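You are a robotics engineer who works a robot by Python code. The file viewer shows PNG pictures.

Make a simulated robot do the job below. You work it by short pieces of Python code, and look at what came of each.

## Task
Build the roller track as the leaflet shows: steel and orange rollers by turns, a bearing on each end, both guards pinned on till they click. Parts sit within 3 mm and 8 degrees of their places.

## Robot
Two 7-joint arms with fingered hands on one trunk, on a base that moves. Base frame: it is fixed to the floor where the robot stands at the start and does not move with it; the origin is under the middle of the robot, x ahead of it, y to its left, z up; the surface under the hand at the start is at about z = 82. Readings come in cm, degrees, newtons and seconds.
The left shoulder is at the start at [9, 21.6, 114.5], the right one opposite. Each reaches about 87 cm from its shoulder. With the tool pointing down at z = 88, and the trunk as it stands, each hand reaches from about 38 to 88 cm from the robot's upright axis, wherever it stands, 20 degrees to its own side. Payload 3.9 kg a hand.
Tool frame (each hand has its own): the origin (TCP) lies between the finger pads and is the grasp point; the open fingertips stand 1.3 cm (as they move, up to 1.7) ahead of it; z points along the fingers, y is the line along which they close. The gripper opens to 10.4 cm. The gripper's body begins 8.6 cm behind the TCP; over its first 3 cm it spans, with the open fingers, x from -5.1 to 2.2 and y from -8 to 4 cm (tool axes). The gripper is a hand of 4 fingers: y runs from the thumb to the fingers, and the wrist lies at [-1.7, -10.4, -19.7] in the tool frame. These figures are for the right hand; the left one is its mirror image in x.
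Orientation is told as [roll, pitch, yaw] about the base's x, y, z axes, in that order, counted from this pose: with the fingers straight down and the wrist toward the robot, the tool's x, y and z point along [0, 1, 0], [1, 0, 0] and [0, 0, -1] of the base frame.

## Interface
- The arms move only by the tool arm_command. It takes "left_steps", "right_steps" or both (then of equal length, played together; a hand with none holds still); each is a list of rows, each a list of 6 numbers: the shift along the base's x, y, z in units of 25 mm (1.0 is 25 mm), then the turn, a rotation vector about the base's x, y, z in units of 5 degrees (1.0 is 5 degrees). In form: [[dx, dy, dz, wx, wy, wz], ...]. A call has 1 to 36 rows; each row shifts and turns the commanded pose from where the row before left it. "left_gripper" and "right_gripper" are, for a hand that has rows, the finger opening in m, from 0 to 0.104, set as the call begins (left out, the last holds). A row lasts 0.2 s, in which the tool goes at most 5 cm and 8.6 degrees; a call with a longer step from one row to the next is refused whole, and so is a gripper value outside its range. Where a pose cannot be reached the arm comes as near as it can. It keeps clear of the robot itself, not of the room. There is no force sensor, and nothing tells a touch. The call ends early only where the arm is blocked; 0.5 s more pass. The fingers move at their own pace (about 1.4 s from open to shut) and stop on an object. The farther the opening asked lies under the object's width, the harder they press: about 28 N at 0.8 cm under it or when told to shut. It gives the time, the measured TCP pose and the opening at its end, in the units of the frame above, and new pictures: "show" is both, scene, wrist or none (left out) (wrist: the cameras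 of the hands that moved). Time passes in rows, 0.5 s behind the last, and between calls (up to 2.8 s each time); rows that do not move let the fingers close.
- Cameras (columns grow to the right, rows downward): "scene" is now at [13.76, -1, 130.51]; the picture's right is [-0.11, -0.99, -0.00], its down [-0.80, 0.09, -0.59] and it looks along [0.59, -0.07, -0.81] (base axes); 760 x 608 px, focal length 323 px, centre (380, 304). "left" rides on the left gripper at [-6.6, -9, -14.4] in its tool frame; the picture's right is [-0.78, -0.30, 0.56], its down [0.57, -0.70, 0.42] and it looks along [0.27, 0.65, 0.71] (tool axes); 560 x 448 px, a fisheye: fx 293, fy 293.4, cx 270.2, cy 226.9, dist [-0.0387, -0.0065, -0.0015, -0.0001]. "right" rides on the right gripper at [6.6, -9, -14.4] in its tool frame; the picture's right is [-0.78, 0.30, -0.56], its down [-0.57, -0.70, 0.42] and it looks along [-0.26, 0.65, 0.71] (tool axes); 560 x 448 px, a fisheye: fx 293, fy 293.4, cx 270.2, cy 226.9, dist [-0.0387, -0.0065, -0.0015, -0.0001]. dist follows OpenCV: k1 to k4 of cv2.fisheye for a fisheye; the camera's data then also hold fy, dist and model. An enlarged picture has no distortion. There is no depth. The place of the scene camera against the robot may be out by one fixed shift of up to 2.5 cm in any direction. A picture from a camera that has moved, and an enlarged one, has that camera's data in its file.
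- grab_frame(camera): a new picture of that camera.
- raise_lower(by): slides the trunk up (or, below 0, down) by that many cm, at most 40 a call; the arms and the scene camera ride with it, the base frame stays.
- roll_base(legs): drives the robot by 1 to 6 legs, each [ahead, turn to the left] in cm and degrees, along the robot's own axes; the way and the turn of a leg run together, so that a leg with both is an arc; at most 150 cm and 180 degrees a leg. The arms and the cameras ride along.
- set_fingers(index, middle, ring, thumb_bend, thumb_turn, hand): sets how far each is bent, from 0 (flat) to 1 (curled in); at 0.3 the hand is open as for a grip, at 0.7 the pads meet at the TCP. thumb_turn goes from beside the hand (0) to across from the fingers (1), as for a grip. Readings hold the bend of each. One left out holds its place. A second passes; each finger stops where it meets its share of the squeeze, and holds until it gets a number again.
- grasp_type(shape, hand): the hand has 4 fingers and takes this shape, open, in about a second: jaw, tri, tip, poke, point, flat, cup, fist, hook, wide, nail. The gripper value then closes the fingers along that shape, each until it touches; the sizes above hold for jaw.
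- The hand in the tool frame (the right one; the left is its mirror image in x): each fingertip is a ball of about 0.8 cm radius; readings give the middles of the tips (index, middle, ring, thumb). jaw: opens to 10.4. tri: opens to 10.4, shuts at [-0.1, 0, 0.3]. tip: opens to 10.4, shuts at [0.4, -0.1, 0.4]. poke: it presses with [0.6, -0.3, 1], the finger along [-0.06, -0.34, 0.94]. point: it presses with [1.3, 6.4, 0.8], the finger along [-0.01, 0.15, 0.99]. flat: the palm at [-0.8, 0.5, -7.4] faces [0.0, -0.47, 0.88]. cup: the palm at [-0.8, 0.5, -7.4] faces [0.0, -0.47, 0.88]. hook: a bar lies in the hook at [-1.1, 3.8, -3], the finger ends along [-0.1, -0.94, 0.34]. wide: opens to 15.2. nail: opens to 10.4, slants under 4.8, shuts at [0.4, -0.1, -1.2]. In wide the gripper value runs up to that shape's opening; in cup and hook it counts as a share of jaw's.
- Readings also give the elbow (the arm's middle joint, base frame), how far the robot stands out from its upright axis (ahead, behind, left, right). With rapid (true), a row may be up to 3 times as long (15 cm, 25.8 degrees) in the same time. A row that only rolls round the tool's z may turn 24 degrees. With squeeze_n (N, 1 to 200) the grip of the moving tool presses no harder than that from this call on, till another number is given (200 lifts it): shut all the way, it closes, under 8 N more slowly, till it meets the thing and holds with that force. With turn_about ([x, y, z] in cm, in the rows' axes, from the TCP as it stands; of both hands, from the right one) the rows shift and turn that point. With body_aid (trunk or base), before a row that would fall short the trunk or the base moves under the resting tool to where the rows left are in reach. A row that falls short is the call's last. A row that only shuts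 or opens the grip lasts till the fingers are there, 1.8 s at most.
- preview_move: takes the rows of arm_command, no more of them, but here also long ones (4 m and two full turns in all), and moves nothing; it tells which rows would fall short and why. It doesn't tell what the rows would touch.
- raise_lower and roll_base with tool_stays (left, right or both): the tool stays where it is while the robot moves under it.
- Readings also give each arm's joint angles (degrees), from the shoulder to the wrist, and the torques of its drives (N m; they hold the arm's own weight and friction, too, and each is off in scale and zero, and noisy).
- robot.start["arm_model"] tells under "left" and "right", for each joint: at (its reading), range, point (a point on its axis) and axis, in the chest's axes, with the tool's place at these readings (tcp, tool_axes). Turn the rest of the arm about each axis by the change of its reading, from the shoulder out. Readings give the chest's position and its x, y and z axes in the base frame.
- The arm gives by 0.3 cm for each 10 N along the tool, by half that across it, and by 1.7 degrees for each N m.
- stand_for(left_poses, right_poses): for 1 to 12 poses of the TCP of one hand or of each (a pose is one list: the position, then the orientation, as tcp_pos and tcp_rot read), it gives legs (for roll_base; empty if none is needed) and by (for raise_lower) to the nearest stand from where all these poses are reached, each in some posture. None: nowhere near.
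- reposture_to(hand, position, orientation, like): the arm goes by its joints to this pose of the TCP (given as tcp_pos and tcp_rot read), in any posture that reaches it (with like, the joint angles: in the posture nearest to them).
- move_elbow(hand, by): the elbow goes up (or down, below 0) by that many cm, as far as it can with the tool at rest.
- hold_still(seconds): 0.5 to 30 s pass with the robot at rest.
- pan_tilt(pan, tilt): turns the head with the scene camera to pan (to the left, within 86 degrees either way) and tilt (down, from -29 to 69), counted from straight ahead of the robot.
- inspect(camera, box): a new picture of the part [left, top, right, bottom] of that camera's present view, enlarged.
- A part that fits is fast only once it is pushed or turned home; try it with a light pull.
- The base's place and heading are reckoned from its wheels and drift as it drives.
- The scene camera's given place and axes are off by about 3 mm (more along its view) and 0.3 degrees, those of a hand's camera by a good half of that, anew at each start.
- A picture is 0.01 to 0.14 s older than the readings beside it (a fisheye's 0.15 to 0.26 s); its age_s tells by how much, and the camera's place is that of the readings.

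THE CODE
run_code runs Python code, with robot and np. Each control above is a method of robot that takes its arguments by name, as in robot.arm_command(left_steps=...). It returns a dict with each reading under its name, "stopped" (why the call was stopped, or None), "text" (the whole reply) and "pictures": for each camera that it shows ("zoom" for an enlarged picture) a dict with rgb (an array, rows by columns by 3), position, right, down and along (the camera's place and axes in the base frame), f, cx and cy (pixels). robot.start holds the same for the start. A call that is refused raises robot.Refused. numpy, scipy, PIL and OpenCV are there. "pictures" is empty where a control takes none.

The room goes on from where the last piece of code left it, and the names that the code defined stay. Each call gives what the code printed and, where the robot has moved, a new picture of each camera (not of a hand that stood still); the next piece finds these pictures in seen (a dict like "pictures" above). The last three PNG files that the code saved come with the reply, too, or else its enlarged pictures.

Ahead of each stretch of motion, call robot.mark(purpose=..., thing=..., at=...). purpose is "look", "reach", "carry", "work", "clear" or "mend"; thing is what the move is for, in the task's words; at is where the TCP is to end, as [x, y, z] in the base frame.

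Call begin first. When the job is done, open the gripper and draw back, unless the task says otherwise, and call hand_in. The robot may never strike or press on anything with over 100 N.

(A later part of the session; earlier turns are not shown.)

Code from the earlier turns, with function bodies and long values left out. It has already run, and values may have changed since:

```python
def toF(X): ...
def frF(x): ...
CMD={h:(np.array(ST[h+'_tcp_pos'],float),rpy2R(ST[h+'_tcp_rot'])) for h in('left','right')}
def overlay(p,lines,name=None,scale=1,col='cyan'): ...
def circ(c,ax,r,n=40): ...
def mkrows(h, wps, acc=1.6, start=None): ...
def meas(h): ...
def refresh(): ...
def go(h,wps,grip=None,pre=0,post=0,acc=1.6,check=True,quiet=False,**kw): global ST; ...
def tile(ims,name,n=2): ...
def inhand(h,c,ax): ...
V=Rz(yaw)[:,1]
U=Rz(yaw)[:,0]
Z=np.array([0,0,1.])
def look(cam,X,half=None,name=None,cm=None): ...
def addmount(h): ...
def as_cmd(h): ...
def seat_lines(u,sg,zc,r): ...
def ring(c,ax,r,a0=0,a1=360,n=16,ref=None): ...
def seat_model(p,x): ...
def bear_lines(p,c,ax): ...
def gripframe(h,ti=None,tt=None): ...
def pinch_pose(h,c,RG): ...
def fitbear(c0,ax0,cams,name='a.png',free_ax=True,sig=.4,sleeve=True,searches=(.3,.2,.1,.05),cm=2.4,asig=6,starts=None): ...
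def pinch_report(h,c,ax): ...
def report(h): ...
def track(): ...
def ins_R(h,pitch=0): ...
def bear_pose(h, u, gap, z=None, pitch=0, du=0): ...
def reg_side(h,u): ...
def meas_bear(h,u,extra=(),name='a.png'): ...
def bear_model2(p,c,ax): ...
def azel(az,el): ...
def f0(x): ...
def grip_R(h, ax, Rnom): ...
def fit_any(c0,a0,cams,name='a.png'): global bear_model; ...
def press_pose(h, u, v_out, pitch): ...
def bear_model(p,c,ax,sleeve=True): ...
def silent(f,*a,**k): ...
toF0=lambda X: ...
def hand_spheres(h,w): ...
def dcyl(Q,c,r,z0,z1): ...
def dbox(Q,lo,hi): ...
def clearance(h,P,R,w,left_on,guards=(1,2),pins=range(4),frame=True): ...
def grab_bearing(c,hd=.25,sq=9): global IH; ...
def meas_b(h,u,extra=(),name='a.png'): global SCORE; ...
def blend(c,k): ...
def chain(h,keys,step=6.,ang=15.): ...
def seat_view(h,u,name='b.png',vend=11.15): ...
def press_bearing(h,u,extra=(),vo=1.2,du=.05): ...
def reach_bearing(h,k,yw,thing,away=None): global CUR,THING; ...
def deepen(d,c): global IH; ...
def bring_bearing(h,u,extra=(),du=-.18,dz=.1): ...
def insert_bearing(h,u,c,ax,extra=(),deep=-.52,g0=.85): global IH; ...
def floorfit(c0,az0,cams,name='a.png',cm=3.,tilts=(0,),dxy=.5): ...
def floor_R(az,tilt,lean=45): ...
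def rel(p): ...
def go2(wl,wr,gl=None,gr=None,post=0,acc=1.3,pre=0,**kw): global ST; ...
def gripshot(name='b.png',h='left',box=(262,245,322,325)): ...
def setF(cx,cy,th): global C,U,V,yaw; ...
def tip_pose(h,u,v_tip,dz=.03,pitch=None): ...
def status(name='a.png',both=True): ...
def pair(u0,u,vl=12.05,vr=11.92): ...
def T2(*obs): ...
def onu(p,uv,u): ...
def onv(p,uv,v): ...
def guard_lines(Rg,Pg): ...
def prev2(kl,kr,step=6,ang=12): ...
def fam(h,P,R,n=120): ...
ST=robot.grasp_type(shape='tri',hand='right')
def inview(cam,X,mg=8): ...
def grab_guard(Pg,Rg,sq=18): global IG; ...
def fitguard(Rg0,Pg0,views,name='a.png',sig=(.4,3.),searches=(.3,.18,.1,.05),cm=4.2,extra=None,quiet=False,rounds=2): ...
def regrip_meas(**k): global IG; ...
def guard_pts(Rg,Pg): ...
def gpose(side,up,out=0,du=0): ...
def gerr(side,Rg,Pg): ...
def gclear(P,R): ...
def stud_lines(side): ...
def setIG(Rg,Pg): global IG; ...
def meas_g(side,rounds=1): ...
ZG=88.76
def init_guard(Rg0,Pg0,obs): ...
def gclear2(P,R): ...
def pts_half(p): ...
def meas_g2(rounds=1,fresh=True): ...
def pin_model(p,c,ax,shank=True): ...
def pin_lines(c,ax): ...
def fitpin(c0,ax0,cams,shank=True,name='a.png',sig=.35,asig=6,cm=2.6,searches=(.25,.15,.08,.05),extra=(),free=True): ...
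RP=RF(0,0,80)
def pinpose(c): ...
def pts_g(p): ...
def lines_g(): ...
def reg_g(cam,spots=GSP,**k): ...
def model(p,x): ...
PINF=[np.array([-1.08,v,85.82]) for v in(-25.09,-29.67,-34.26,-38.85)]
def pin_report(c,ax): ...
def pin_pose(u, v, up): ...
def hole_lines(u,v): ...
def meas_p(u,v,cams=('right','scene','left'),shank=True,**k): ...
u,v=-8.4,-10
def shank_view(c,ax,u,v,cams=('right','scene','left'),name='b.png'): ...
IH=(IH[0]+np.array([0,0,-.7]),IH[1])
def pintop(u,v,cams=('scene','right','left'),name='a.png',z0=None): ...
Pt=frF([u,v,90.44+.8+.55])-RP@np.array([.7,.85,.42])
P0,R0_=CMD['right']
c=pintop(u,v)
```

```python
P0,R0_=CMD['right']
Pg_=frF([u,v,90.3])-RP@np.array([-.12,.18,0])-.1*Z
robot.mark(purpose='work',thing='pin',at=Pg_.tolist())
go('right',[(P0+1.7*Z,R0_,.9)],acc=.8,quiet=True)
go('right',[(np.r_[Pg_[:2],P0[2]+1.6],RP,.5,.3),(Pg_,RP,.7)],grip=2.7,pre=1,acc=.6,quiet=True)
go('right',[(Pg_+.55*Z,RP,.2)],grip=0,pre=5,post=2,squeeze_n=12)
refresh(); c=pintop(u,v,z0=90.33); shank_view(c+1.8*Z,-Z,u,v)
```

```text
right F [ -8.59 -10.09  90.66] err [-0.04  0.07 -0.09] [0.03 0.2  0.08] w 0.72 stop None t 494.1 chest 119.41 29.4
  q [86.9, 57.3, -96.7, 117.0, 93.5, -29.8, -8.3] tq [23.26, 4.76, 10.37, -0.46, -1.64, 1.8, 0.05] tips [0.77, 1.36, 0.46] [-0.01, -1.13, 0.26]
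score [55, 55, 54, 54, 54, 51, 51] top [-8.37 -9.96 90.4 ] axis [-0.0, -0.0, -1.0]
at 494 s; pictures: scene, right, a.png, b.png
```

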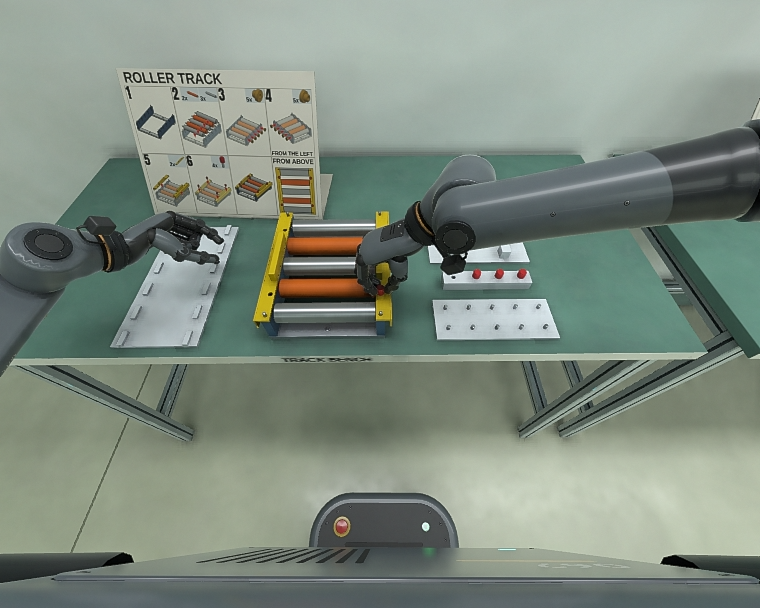

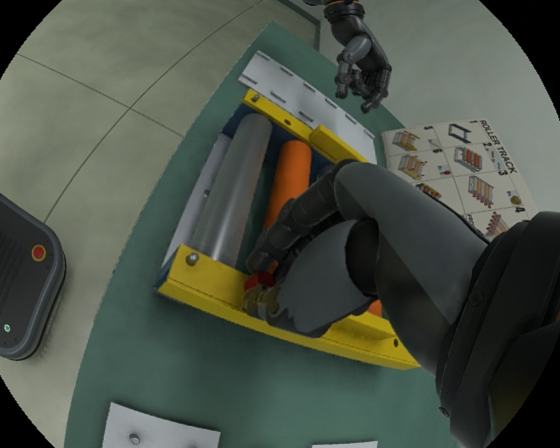

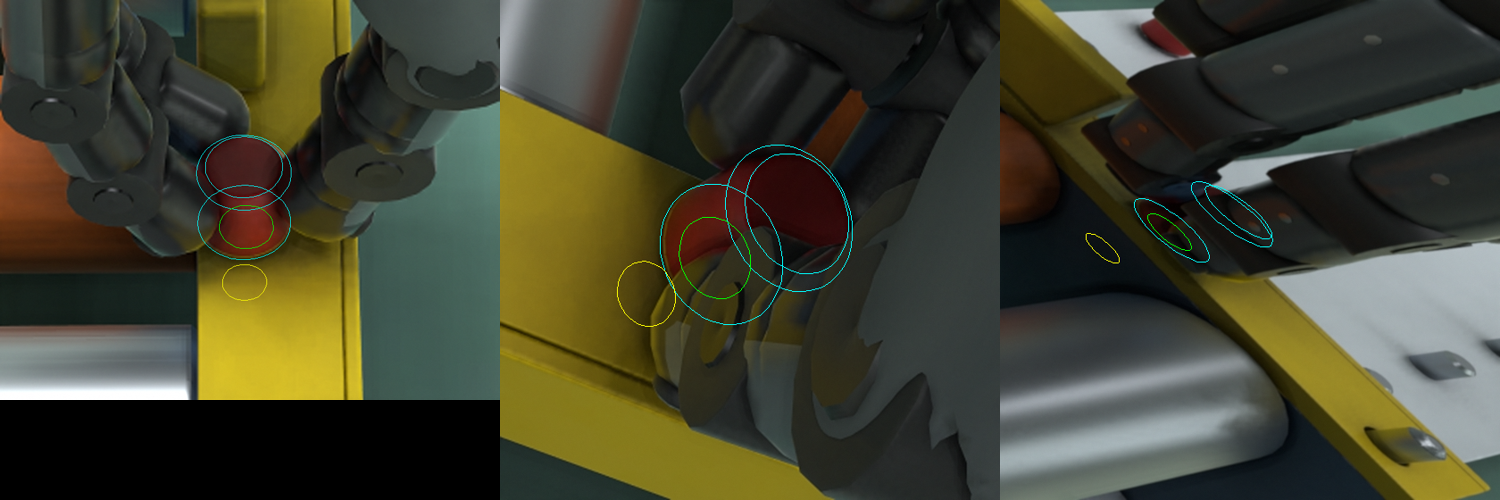

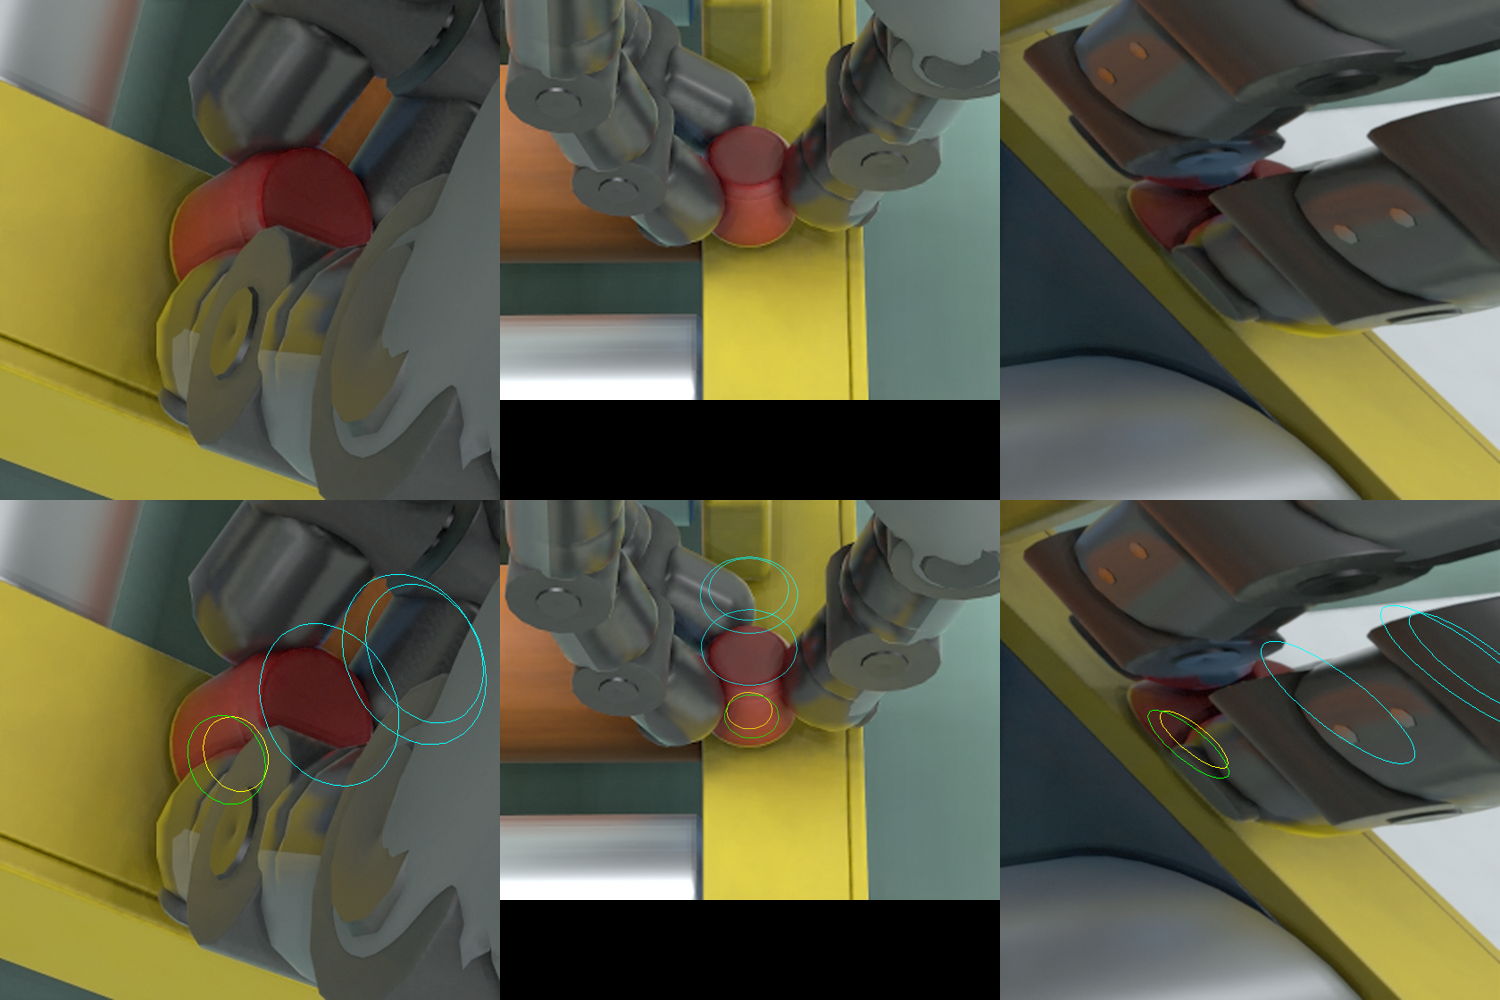

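```python
def reach_pin(i):
    P0,R0_=CMD['right']; Pp,_=pinpose(frF(PINF[i]+[0,.15,-.2]))
    robot.mark(purpose='reach',thing='pin',at=Pp.tolist())
    go('right',[(P0+4*Z,RP,2,2),(np.r_[Pp[:2],94.5],RP,4.2,3),(Pp+2.2*Z,RP,2)],grip=2.8,pre=2,post=2,acc=1.1)
    refresh(); addmount('right'); as_cmd('right')
    c,ax=fitpin(frF(PINF[i]+[0,.15,-.2]),-Z,['right'],shank=False,free=False,sig=.15,name='b.png'); return c
c=reach_pin(1)
cc=pintop(-8.4,-10,z0=90.35,name='c.png'); shank_view(cc+1.8*Z,-Z,-8.4,-10,name='a.png')
```

```text
right F [ -1.09 -29.59  87.83] err [0.13 0.03 0.11] [0.02 0.1  0.08] w 2.77 stop None t 499.0 chest 119.08 29.4
  q [73.4, 70.2, -85.1, 97.2, 124.1, -45.7, -56.8] tq [18.83, 5.59, 7.58, -0.16, -0.48, 0.46, 0.03] tips [0.84, 2.14, 0.36] [0.09, -2.32, 0.3]
score [30, 30, 29, 29, 29, 29, 29] top [ -1.16 -29.57  85.57] axis [0.0, -0.0, -1.0]
score [99, 99, 99, 99, 99, 98, 87] top [-8.39 -9.94 90.45] axis [-0.0, -0.0, -1.0]
at 499 s; pictures: scene, right, b.png, c.png, a.png
```

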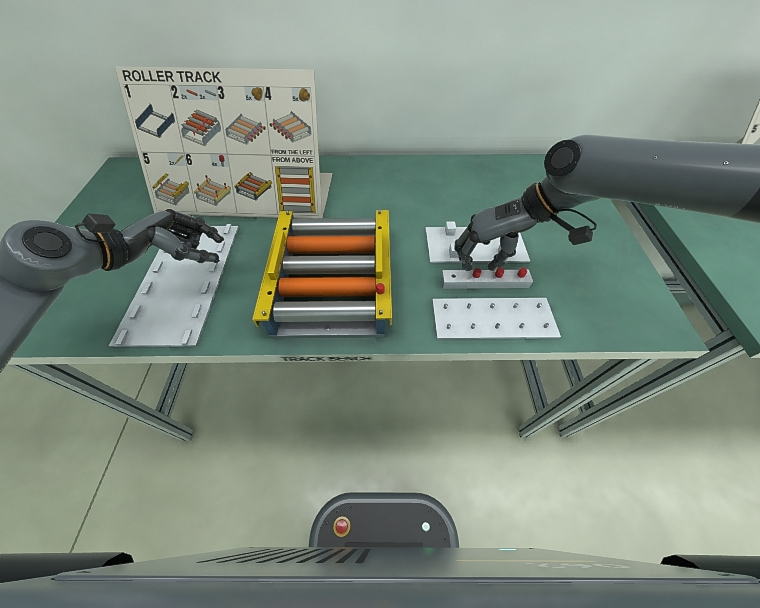

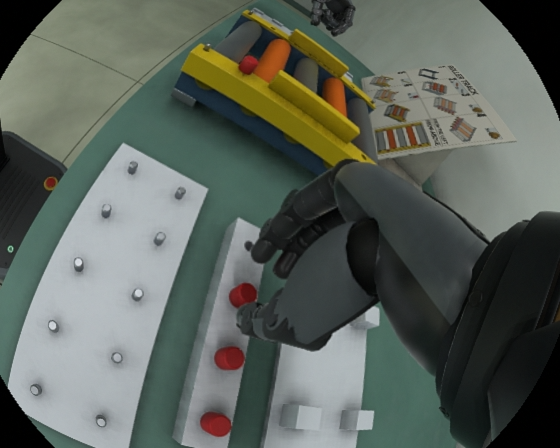

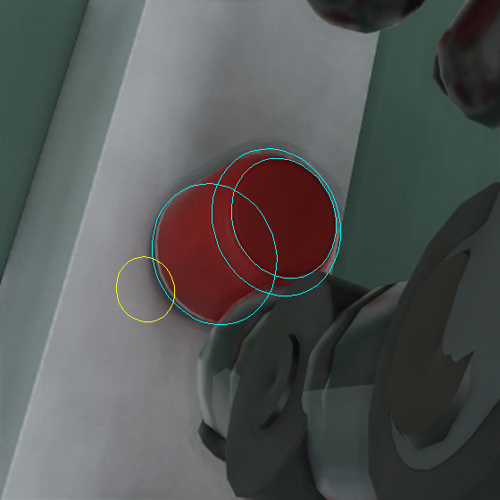

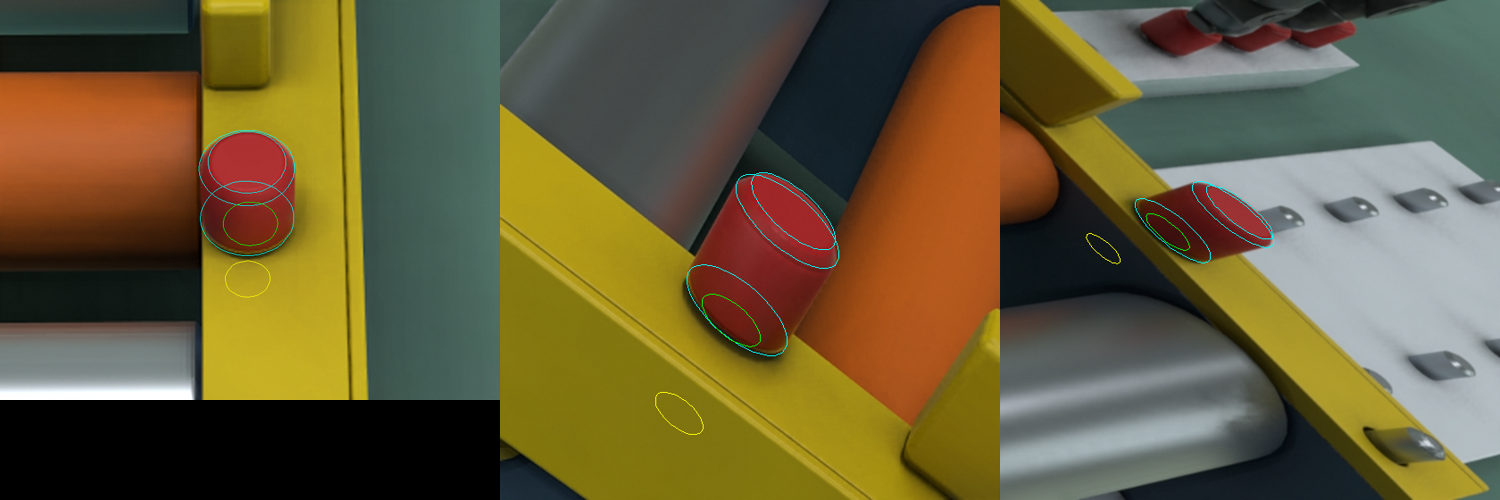

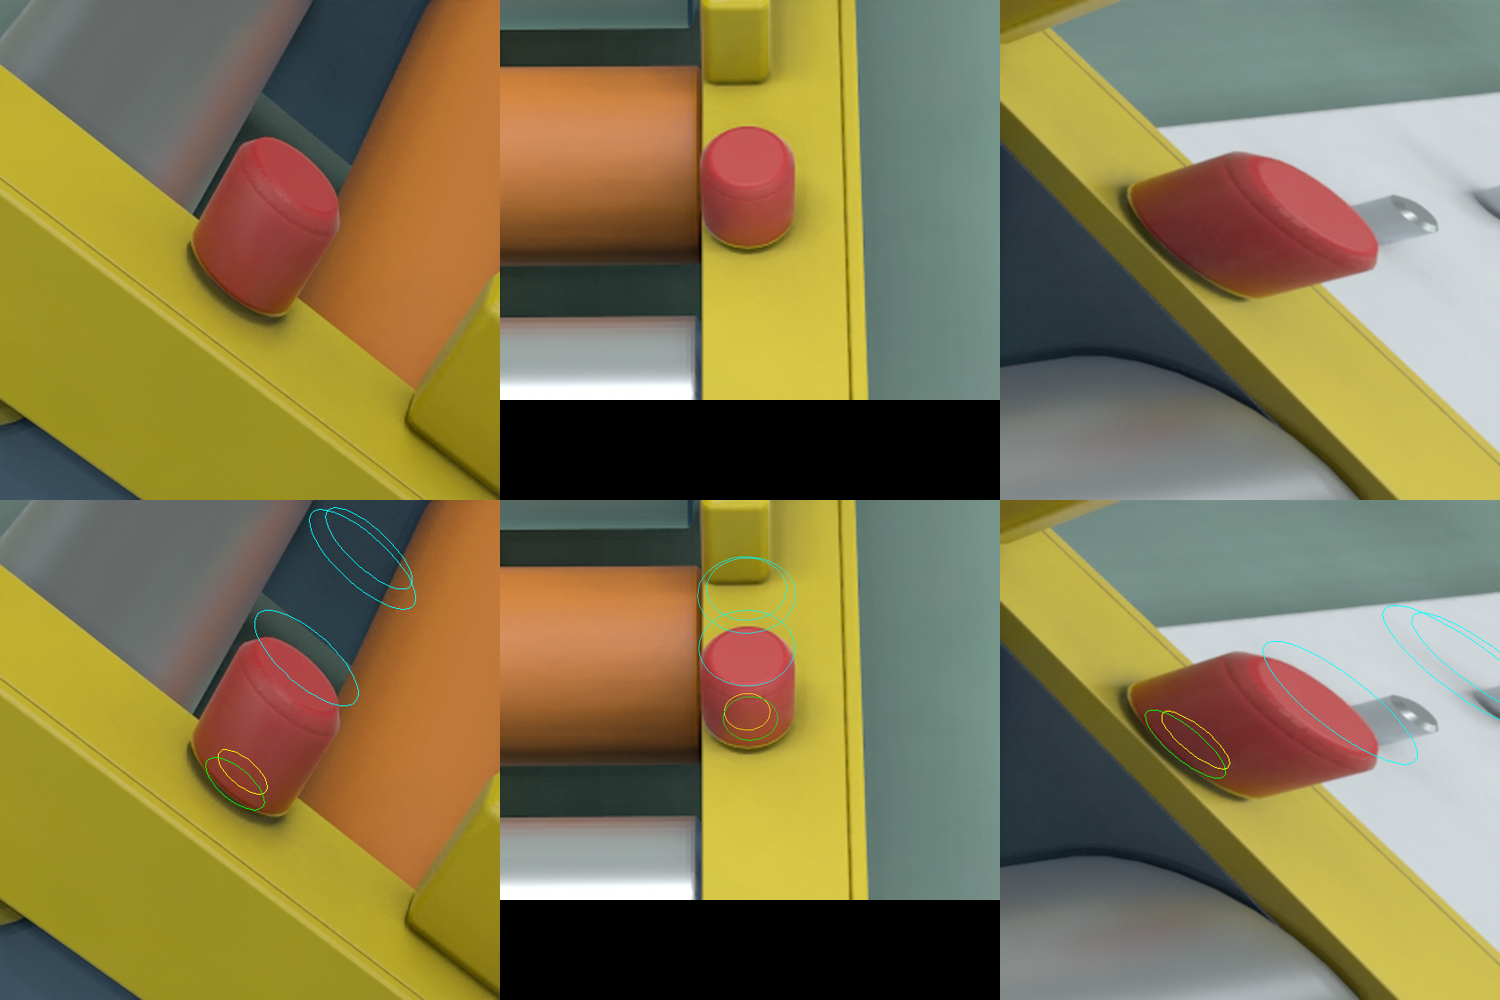

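```python
def grab_pin(c,dz=.1):
    global IH
    Pp,_=pinpose(c); Pp=Pp+dz*Z-.06*V
    go('right',[(Pp,RP,.8)],acc=.6,post=1,quiet=True)
    go('right',[],grip=0,post=5,squeeze_n=12)
    refresh(); as_cmd('right'); c,ax=fitpin(c,-Z,['right'],shank=False,sig=.15,asig=2); pin_report(c,ax)
    IH=(inhand('right',c,ax)[0],np.array([0,-.04,1.])/np.hypot(.04,1))
    t=np.array(ST['right_fingertips']); return 2.1<t[0][1]-t[3][1]<2.8 and -.35<IH[0][2]<.15
def bring_pin(u,v,cams=('right','scene','left')):
    P0,R0_=CMD['right']; up=3.0 if (v>0 or u>0) else 2.4
    robot.mark(purpose='carry',thing='pin',at=pin_pose(u,v,-1.9)[0].tolist())
    wps=[(P0+2.4*Z,R0_,.7,.3),(np.r_[P0[:2],pin_pose(u,v,up+.3)[0][2]],R0_,2.8,3.5),(*pin_pose(u,v,up),3.2,1.5),(*pin_pose(u,v,.55),1.0)]
    rows,pts=mkrows('right',wps,.8); Q=np.array([toF(P+R@(IH[0]+3.5*IH[1])) for P,R in pts])
    d=np.min([dbox(Q,[-5.5,-10.5,82],[5.5,-9.2,91]),dbox(Q,[-5.5,9.2,82],[5.5,10.5,91]),dcyl(Q,[-8.4,-10,0],.8,88,90.5)]+([dcyl(Q,[8.4,-10,0],.8,88,90.5)] if v>0 else []),0); print('tip clearance',d.min().round(2)); assert d.min()>.7
    go('right',wps,acc=.8,post=2)
    return meas_p(u,v,cams)
if grab_pin(c):
    u,v=8.4,-10; c,ax=bring_pin(u,v); shank_view(c,ax,u,v)
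```

```text
right F [ -1.26 -29.77  85.67] err [ 0.04 -0.04  0.1 ] [0.02 0.1  0.08] w 0.82 stop None t 502.3 chest 119.08 29.4
  q [71.2, 68.7, -85.2, 95.8, 123.3, -44.4, -58.0] tq [20.44, 4.36, 7.29, 0.67, -0.15, 0.71, 0.06] tips [0.86, 1.15, 0.43] [-0.02, -1.18, 0.37]
score [18, 18, 18, 18, 18, 18, 18, 18, 18, 18, 17] top [ -1.07 -29.49  85.67] axis [0.005, -0.008, -1.0]
pin in tool: top [-0.18  0.28 -0.09] axis [-0.01 -0.01  1.  ] tips [[0.86, 1.15, 0.43], [-1.09, 1.21, 0.47], [-2.97, -0.7, -6.09], [-0.02, -1.18, 0.37]]
tip clearance 2.51
right F [  8.08 -10.29  92.8 ] err [-0.1  -0.05  0.13] [ 0.01 -0.   -0.02] w 0.78 stop None t 506.4 chest 119.21 29.4
  q [82.9, 37.1, -81.0, 68.9, 119.8, -49.7, -44.9] tq [25.05, 5.25, 6.81, -0.13, -0.63, 0.66, 0.04] tips [0.86, 1.15, 0.43] [0.05, -1.1, 0.39]
score [93, 91, 91, 89, 89, 88, 87, 74, 72, 70, 68] top [  8.55 -10.01  92.86] axis [-0.039, -0.027, -0.999]
TIP du 0.01 dv -0.10 up 0.64 | head bottom over guard 2.56 [[0.05, 0.02, 0.11], [0.02, -0.1, -0.01], [-0.01, -0.04, -0.05]]
pin in tool: top [-0.33  0.3  -0.18] axis [ 0.03 -0.07  1.  ] tips [[0.86, 1.15, 0.43], [-1.09, 1.21, 0.47], [-3.04, -0.48, -6.48], [0.05, -1.1, 0.39]]
at 506 s; pictures: scene, right, a.png, b.png
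```

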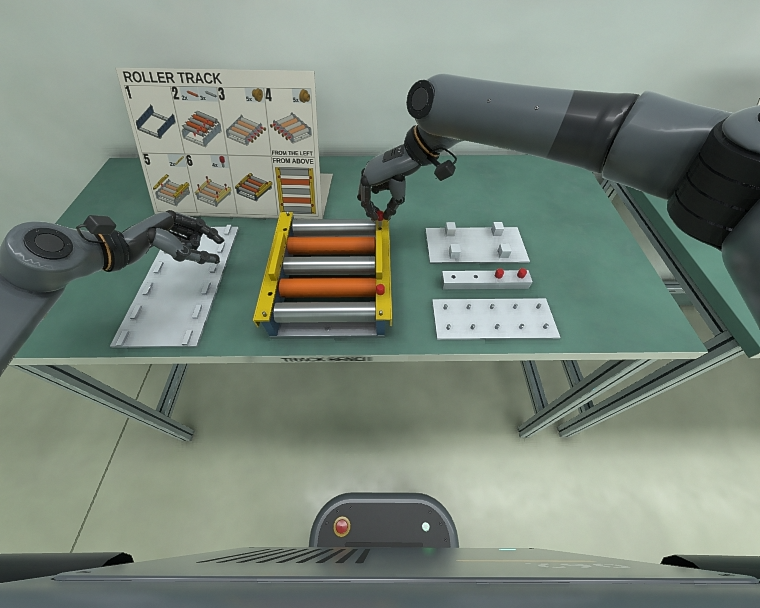

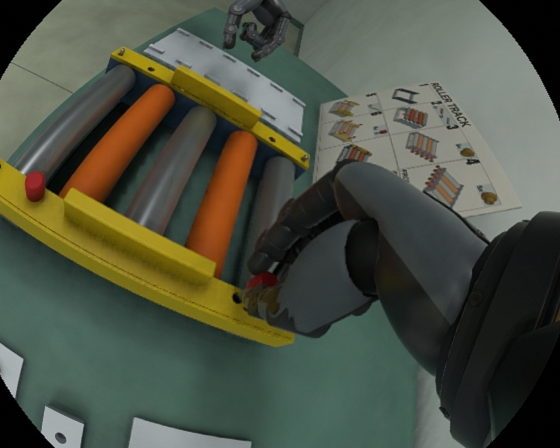

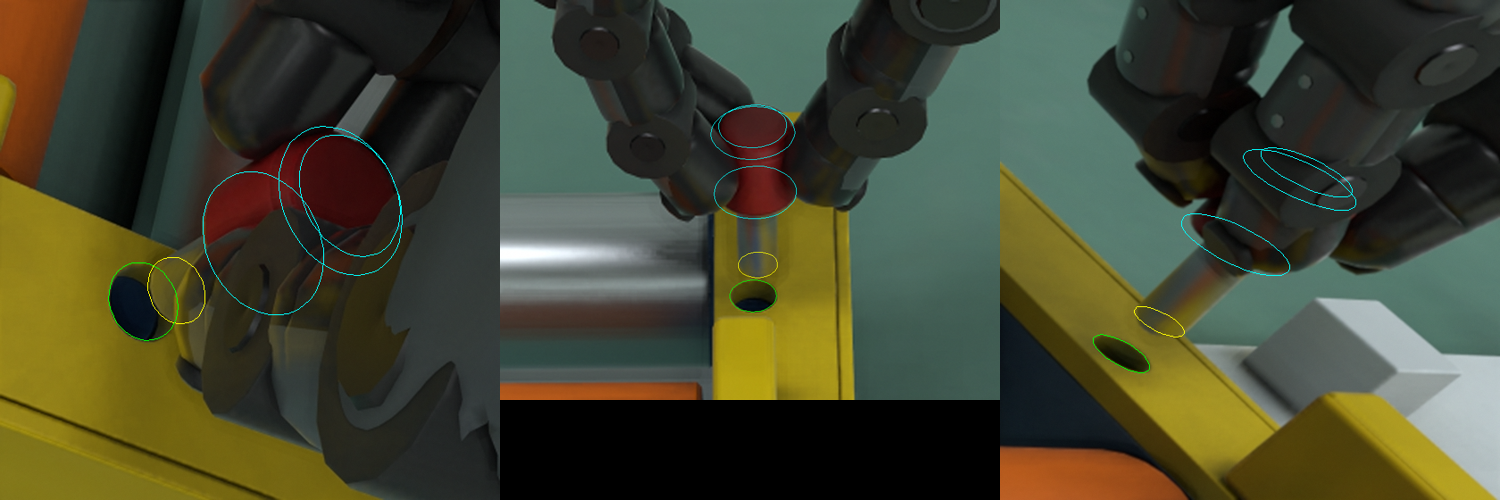

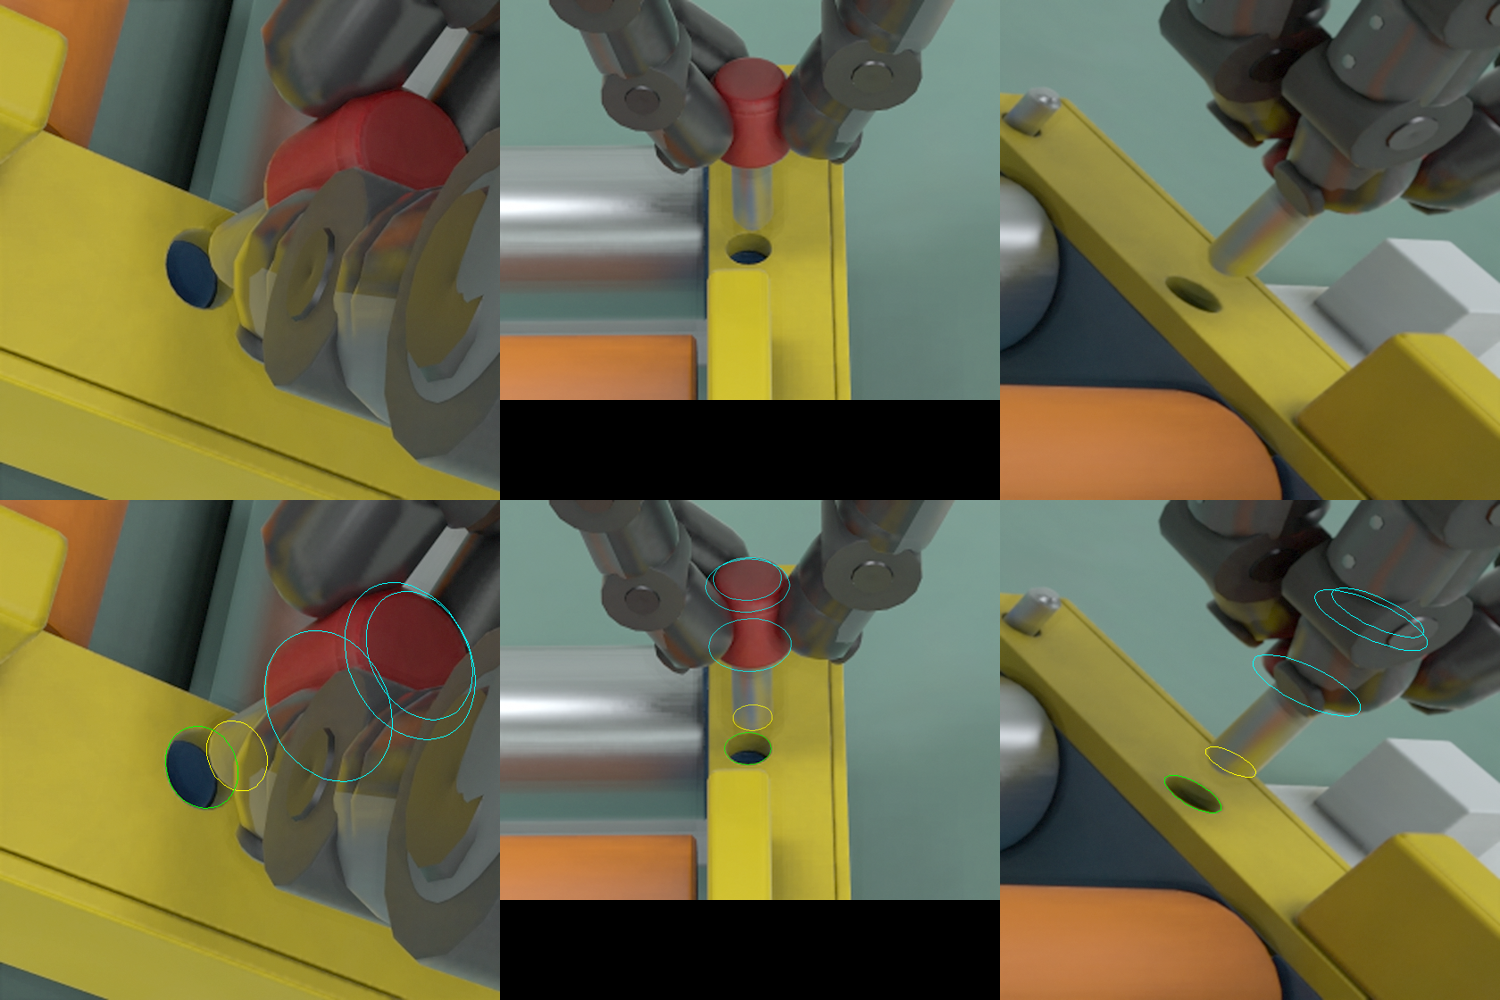

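```python
def feed_pin(u,v,c,ax,cams=('right','scene','left')):
    global IH
    IH=inhand('right',c,ax)
    robot.mark(purpose='work',thing='pin',at=pin_pose(u,v,-1.92)[0].tolist())
    go('right',[(*pin_pose(u,v,.3),.5,.08),(*pin_pose(u,v,-1.15),.33)],acc=.4,post=2)
    return meas_p(u,v,cams,shank=False,asig=2)
c,ax=feed_pin(u,v,c,ax)
```

```text
right F [  8.01 -10.4   91.14] err [-0.02 -0.18  0.27] [-0.17  0.07 -0.09] w 0.7 stop None t 508.5 chest 119.6 29.4
  q [80.7, 37.8, -81.6, 70.8, 118.9, -45.2, -46.5] tq [22.32, 4.53, 6.41, -0.12, -0.82, 0.56, -0.01] tips [0.83, 1.17, 0.35] [0.01, -1.2, 0.33]
score [49, 48, 47, 46, 44, 43, 42, 41, 40, 37, 32] top [  8.33 -10.11  91.38] axis [0.01, -0.001, -1.0]
TIP du -0.04 dv -0.11 up -0.85 | head bottom over guard 1.07 [[0.0, -0.24, 0.2], [0.03, -0.08, -0.02], [-0.05, -0.03, -0.05]]
pin in tool: top [-0.28  0.2  -0.49] axis [ 0.02 -0.07  1.  ] tips [[0.83, 1.17, 0.35], [-1.09, 1.21, 0.47], [-3.04, -0.48, -6.48], [0.01, -1.2, 0.33]]
at 509 s; pictures: scene, right, a.png
```

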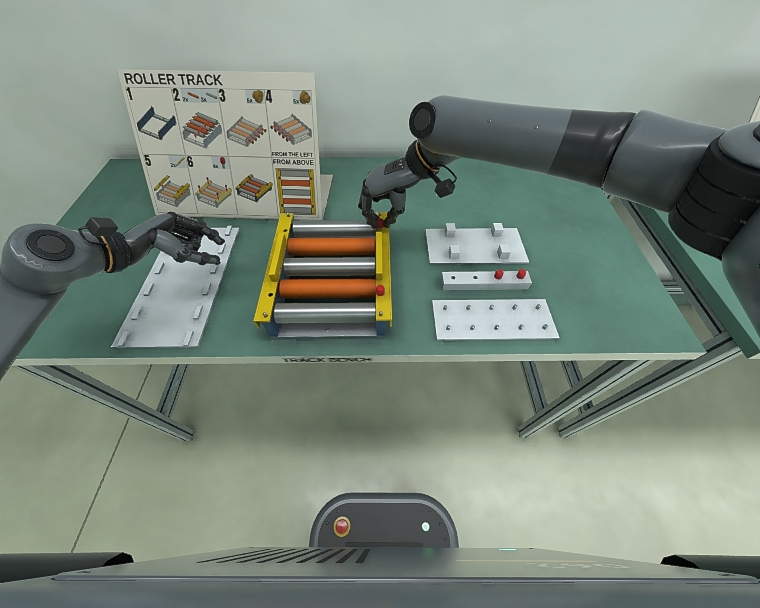

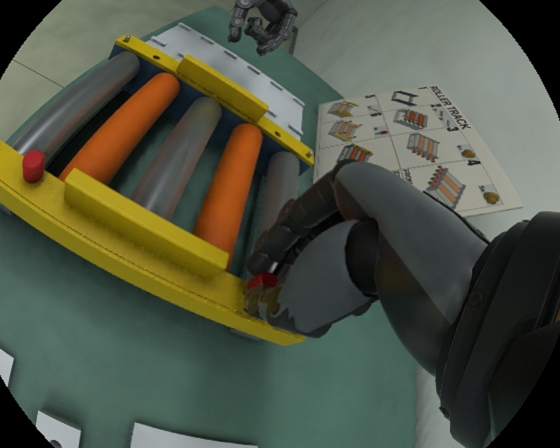

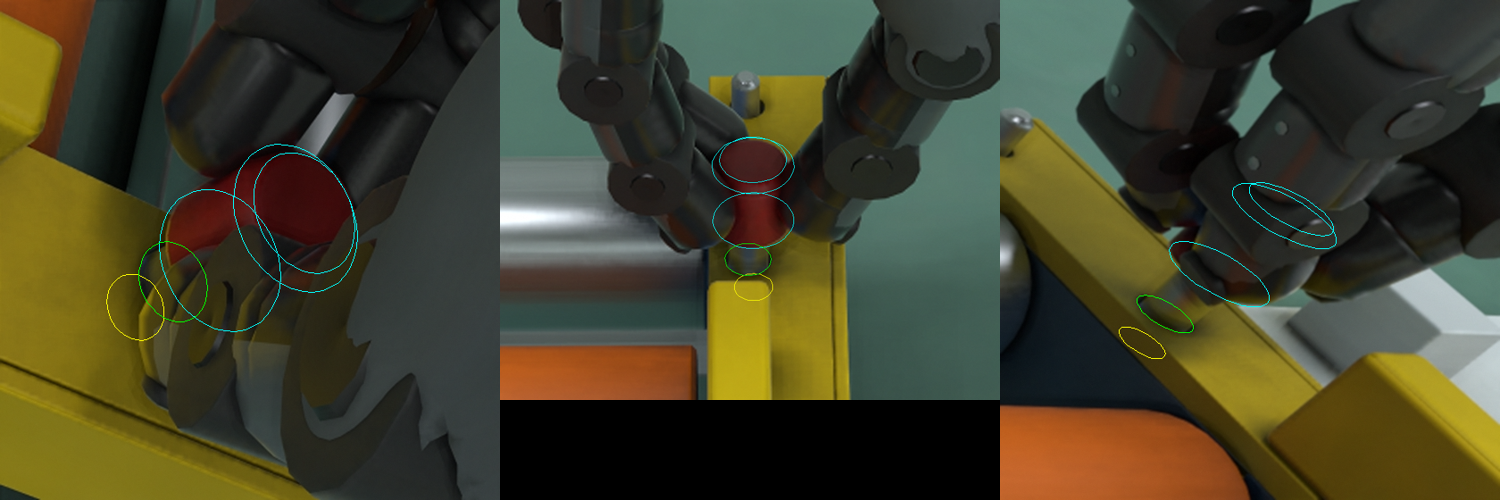

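```python
def push_pin(u,v,c,cams=('scene','right','left'),extra=.7):
    P0,R0_=CMD['right']; f=toF(c); d=f[2]-90.31+extra
    go('right',[(P0-d*Z+.7*((u-f[0])*U+(v-f[1])*V),R0_,.3)],pre=2,acc=.4,post=2,squeeze_n=28)
    refresh(); c=pintop(u,v,cams,z0=90.38); return c
c=push_pin(u,v,c); shank_view(c+1.8*Z,-Z,u,v)
```

```text
right F [  8.13 -10.13  90.22] err [0.04 0.02 1.12] [-0.02 -0.26 -0.11] w 0.69 stop None t 510.8 chest 119.62 29.4
  q [79.5, 36.6, -81.4, 69.6, 118.1, -44.7, -47.2] tq [16.14, 1.83, 3.3, 0.76, -0.48, 0.29, -0.08] tips [0.86, 1.0, 0.27] [-0.11, -0.99, 0.22]
score [52, 52, 51, 51, 47, 44, 40] top [ 8.45 -9.92 90.33] axis [0.0, 0.0, -1.0]
at 511 s; pictures: scene, right, a.png, b.png
```

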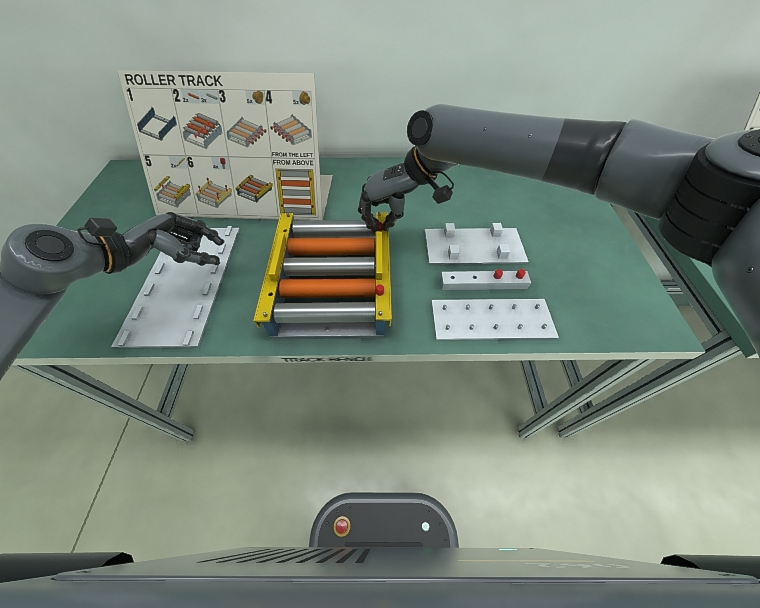

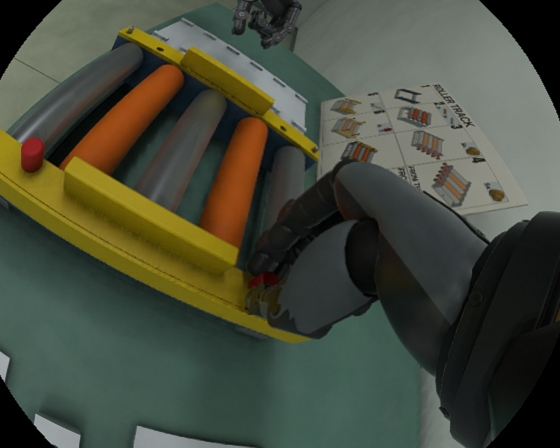

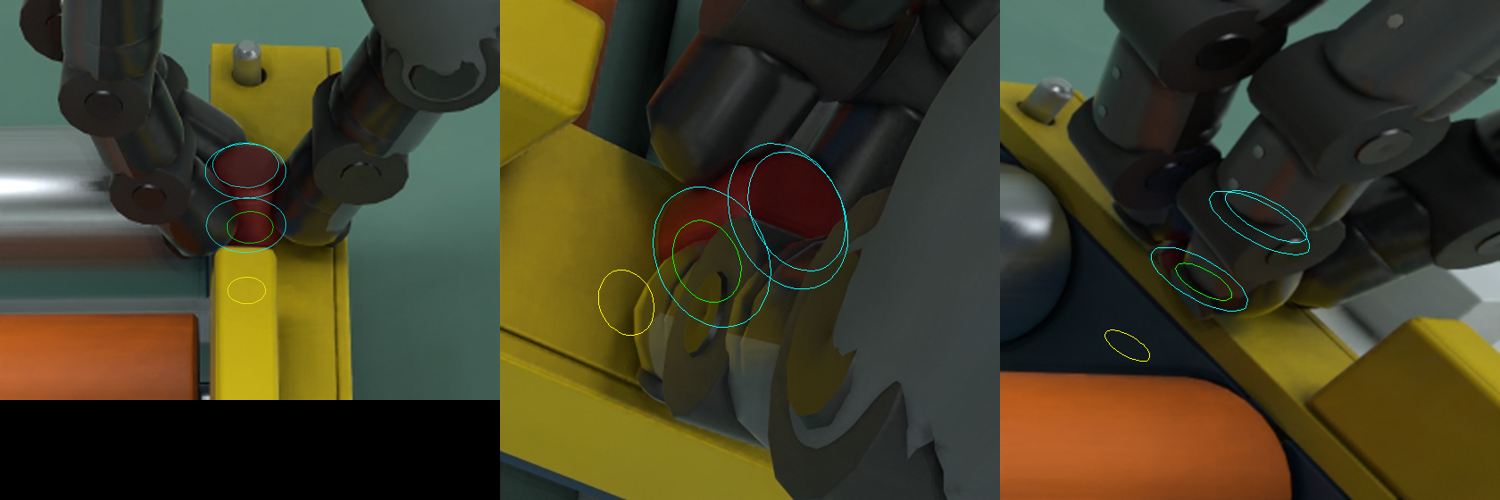

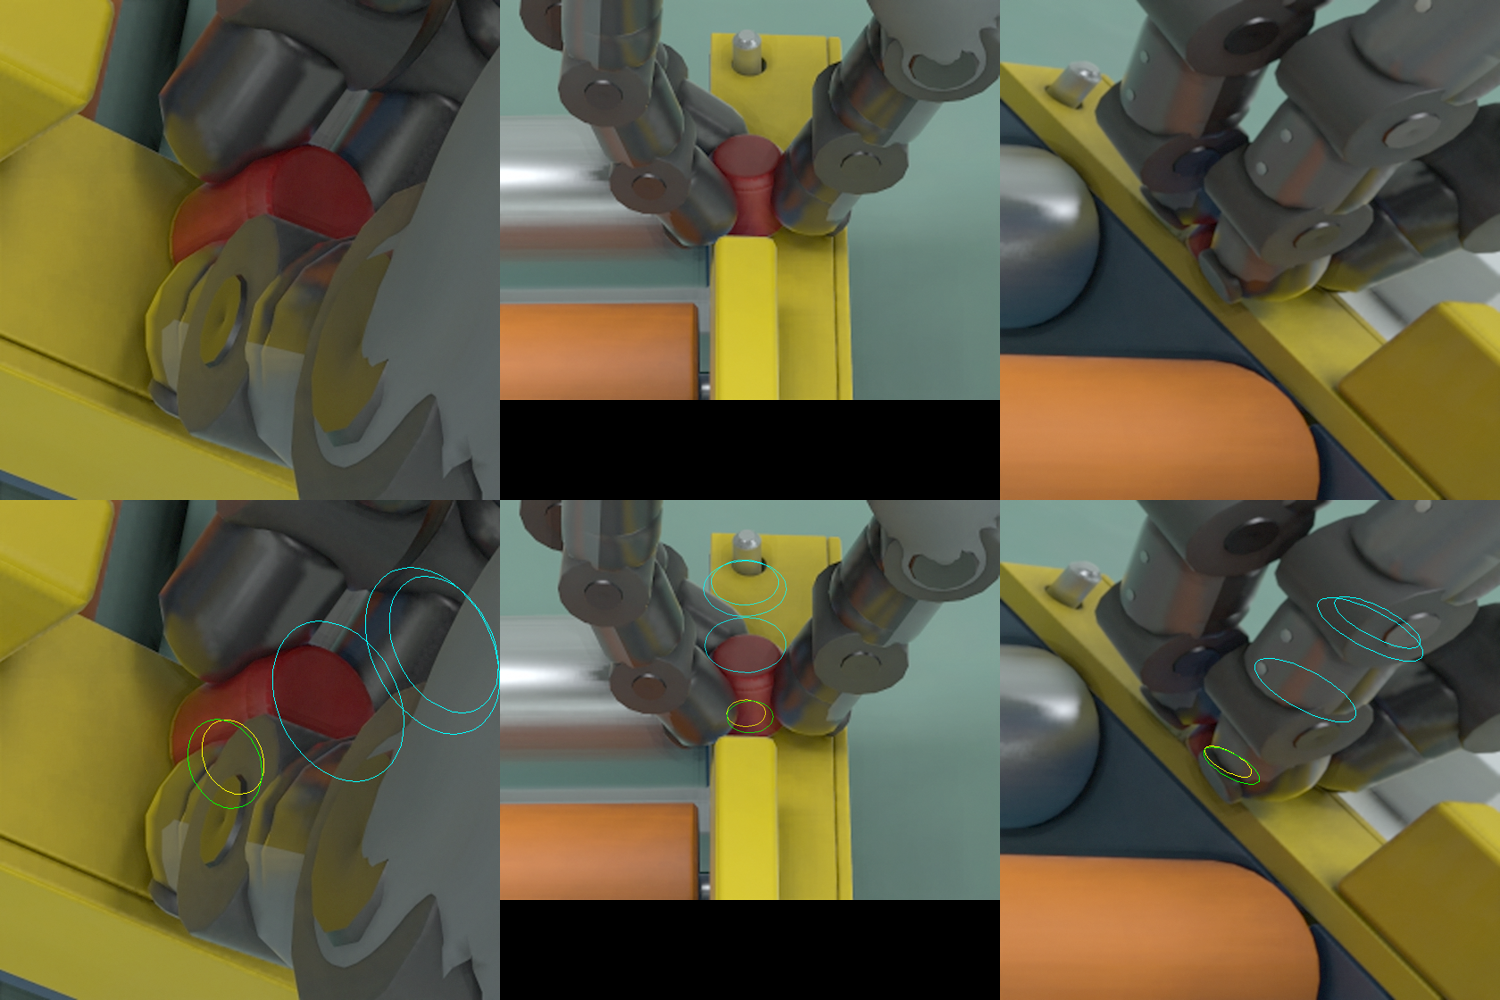

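```python
def pull_pin(u,v,cams=('scene','right','left'),over=.5):
    P0,R0_=CMD['right']; e=meas('right')[0][2]-P0[2]
    go('right',[(P0+(e-.15+over)*Z,R0_,.35)],acc=.4,post=2,squeeze_n=14)
    refresh(); return pintop(u,v,cams,z0=90.42)
c=pull_pin(u,v)
```

```text
right F [  8.06 -10.37  90.43] err [-0.02 -0.22 -0.14] [-0.35  0.2   0.02] w 0.66 stop None t 512.3 chest 119.6 29.4
  q [79.7, 37.2, -81.1, 70.3, 117.9, -45.3, -46.6] tq [29.49, 5.23, 10.5, -0.79, -0.5, 1.5, 0.02] tips [0.78, 1.07, 0.34] [0.03, -1.11, 0.36]
score [50, 49, 48, 48, 47, 47, 43] top [ 8.41 -9.99 90.36] axis [-0.0, 0.0, -1.0]
at 512 s; pictures: scene, left, a.png
```

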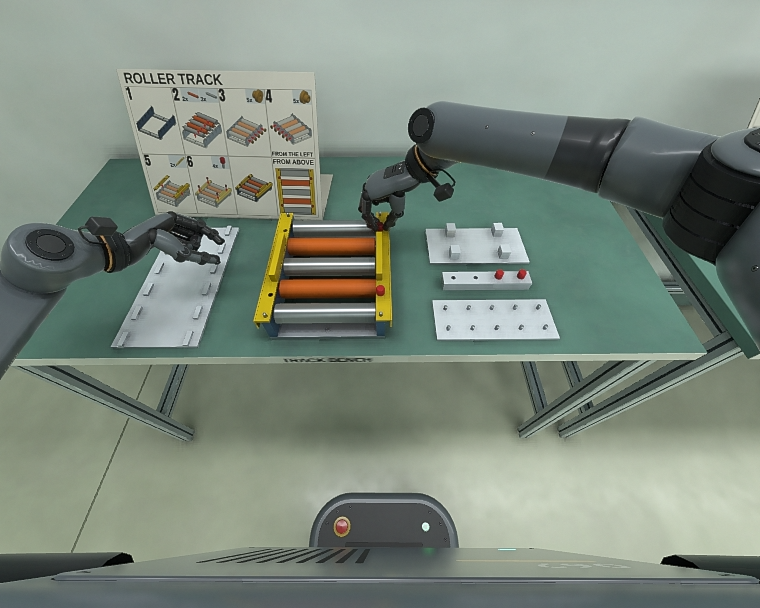

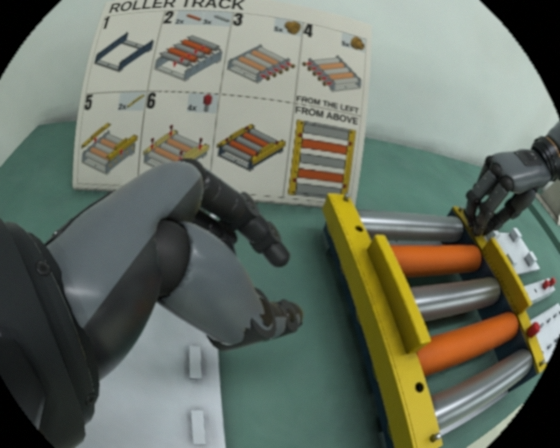

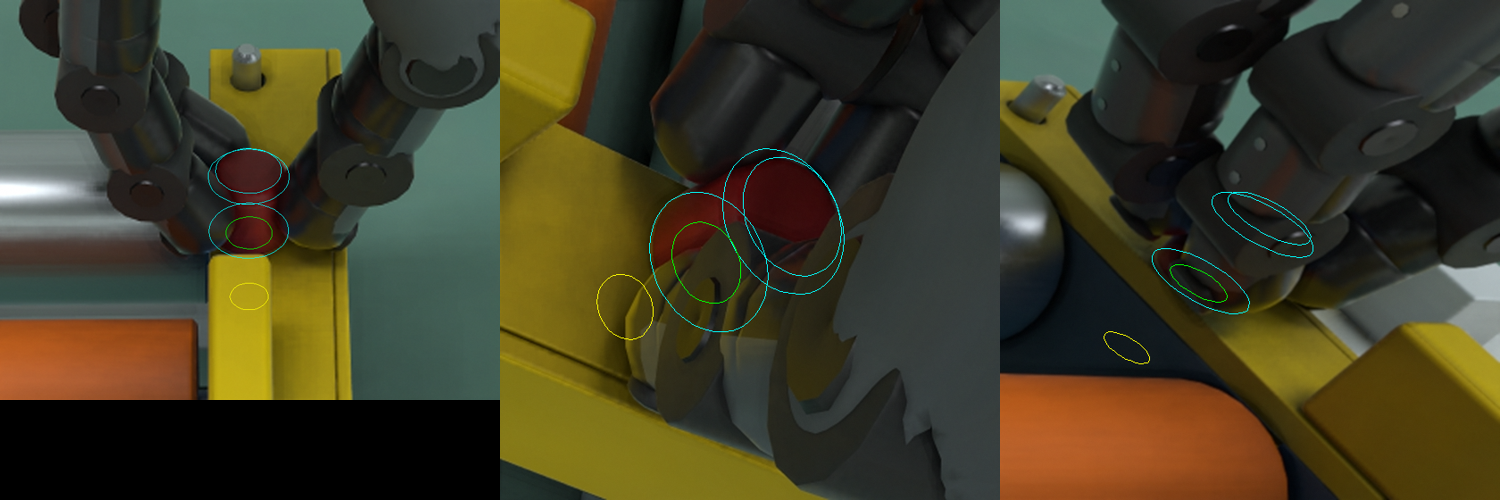

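```python
c=reach_pin(2)
cc=pintop(8.4,-10,('scene','left'),z0=90.35,name='c.png')
def heads(holes,cams=('scene','left'),name='a.png'):
    ims=[]
    for cam in cams:
        for u_,v_ in holes:
            p=look(cam,frF([u_,v_,89.3]),cm=1.6); q=dict(p); q['rgb']=np.clip((p['rgb']/255.)**.75*255,0,255).astype(np.uint8)
            ims.append((lambda i:i.resize((450,450*i.height//i.width)))(overlay(q,[circ(frF([u_,v_,90.31]),Z,.65)])))
    tile(ims,name,len(holes))
heads([(-8.4,-10),(8.4,-10)])
```

```text
right F [ -1.27 -34.13  87.93] err [-0.05  0.08  0.21] [0.02 0.1  0.08] w 2.46 stop None t 517.8 chest 119.25 29.4
  q [69.6, 73.3, -81.7, 94.1, 126.7, -49.8, -63.4] tq [19.97, 6.23, 7.44, 0.14, -0.3, 0.35, 0.02] tips [0.95, 2.2, 0.43] [-0.02, -2.36, 0.28]
score [27, 27, 27, 26, 26, 26, 26] top [ -1.03 -34.18  85.58] axis [0.0, -0.0, -1.0]
score [65, 65, 65, 65, 65, 65, 64] top [ 8.43 -9.99 90.35] axis [-0.0, -0.0, -1.0]
at 518 s; pictures: scene, right, b.png, c.png, a.png
```

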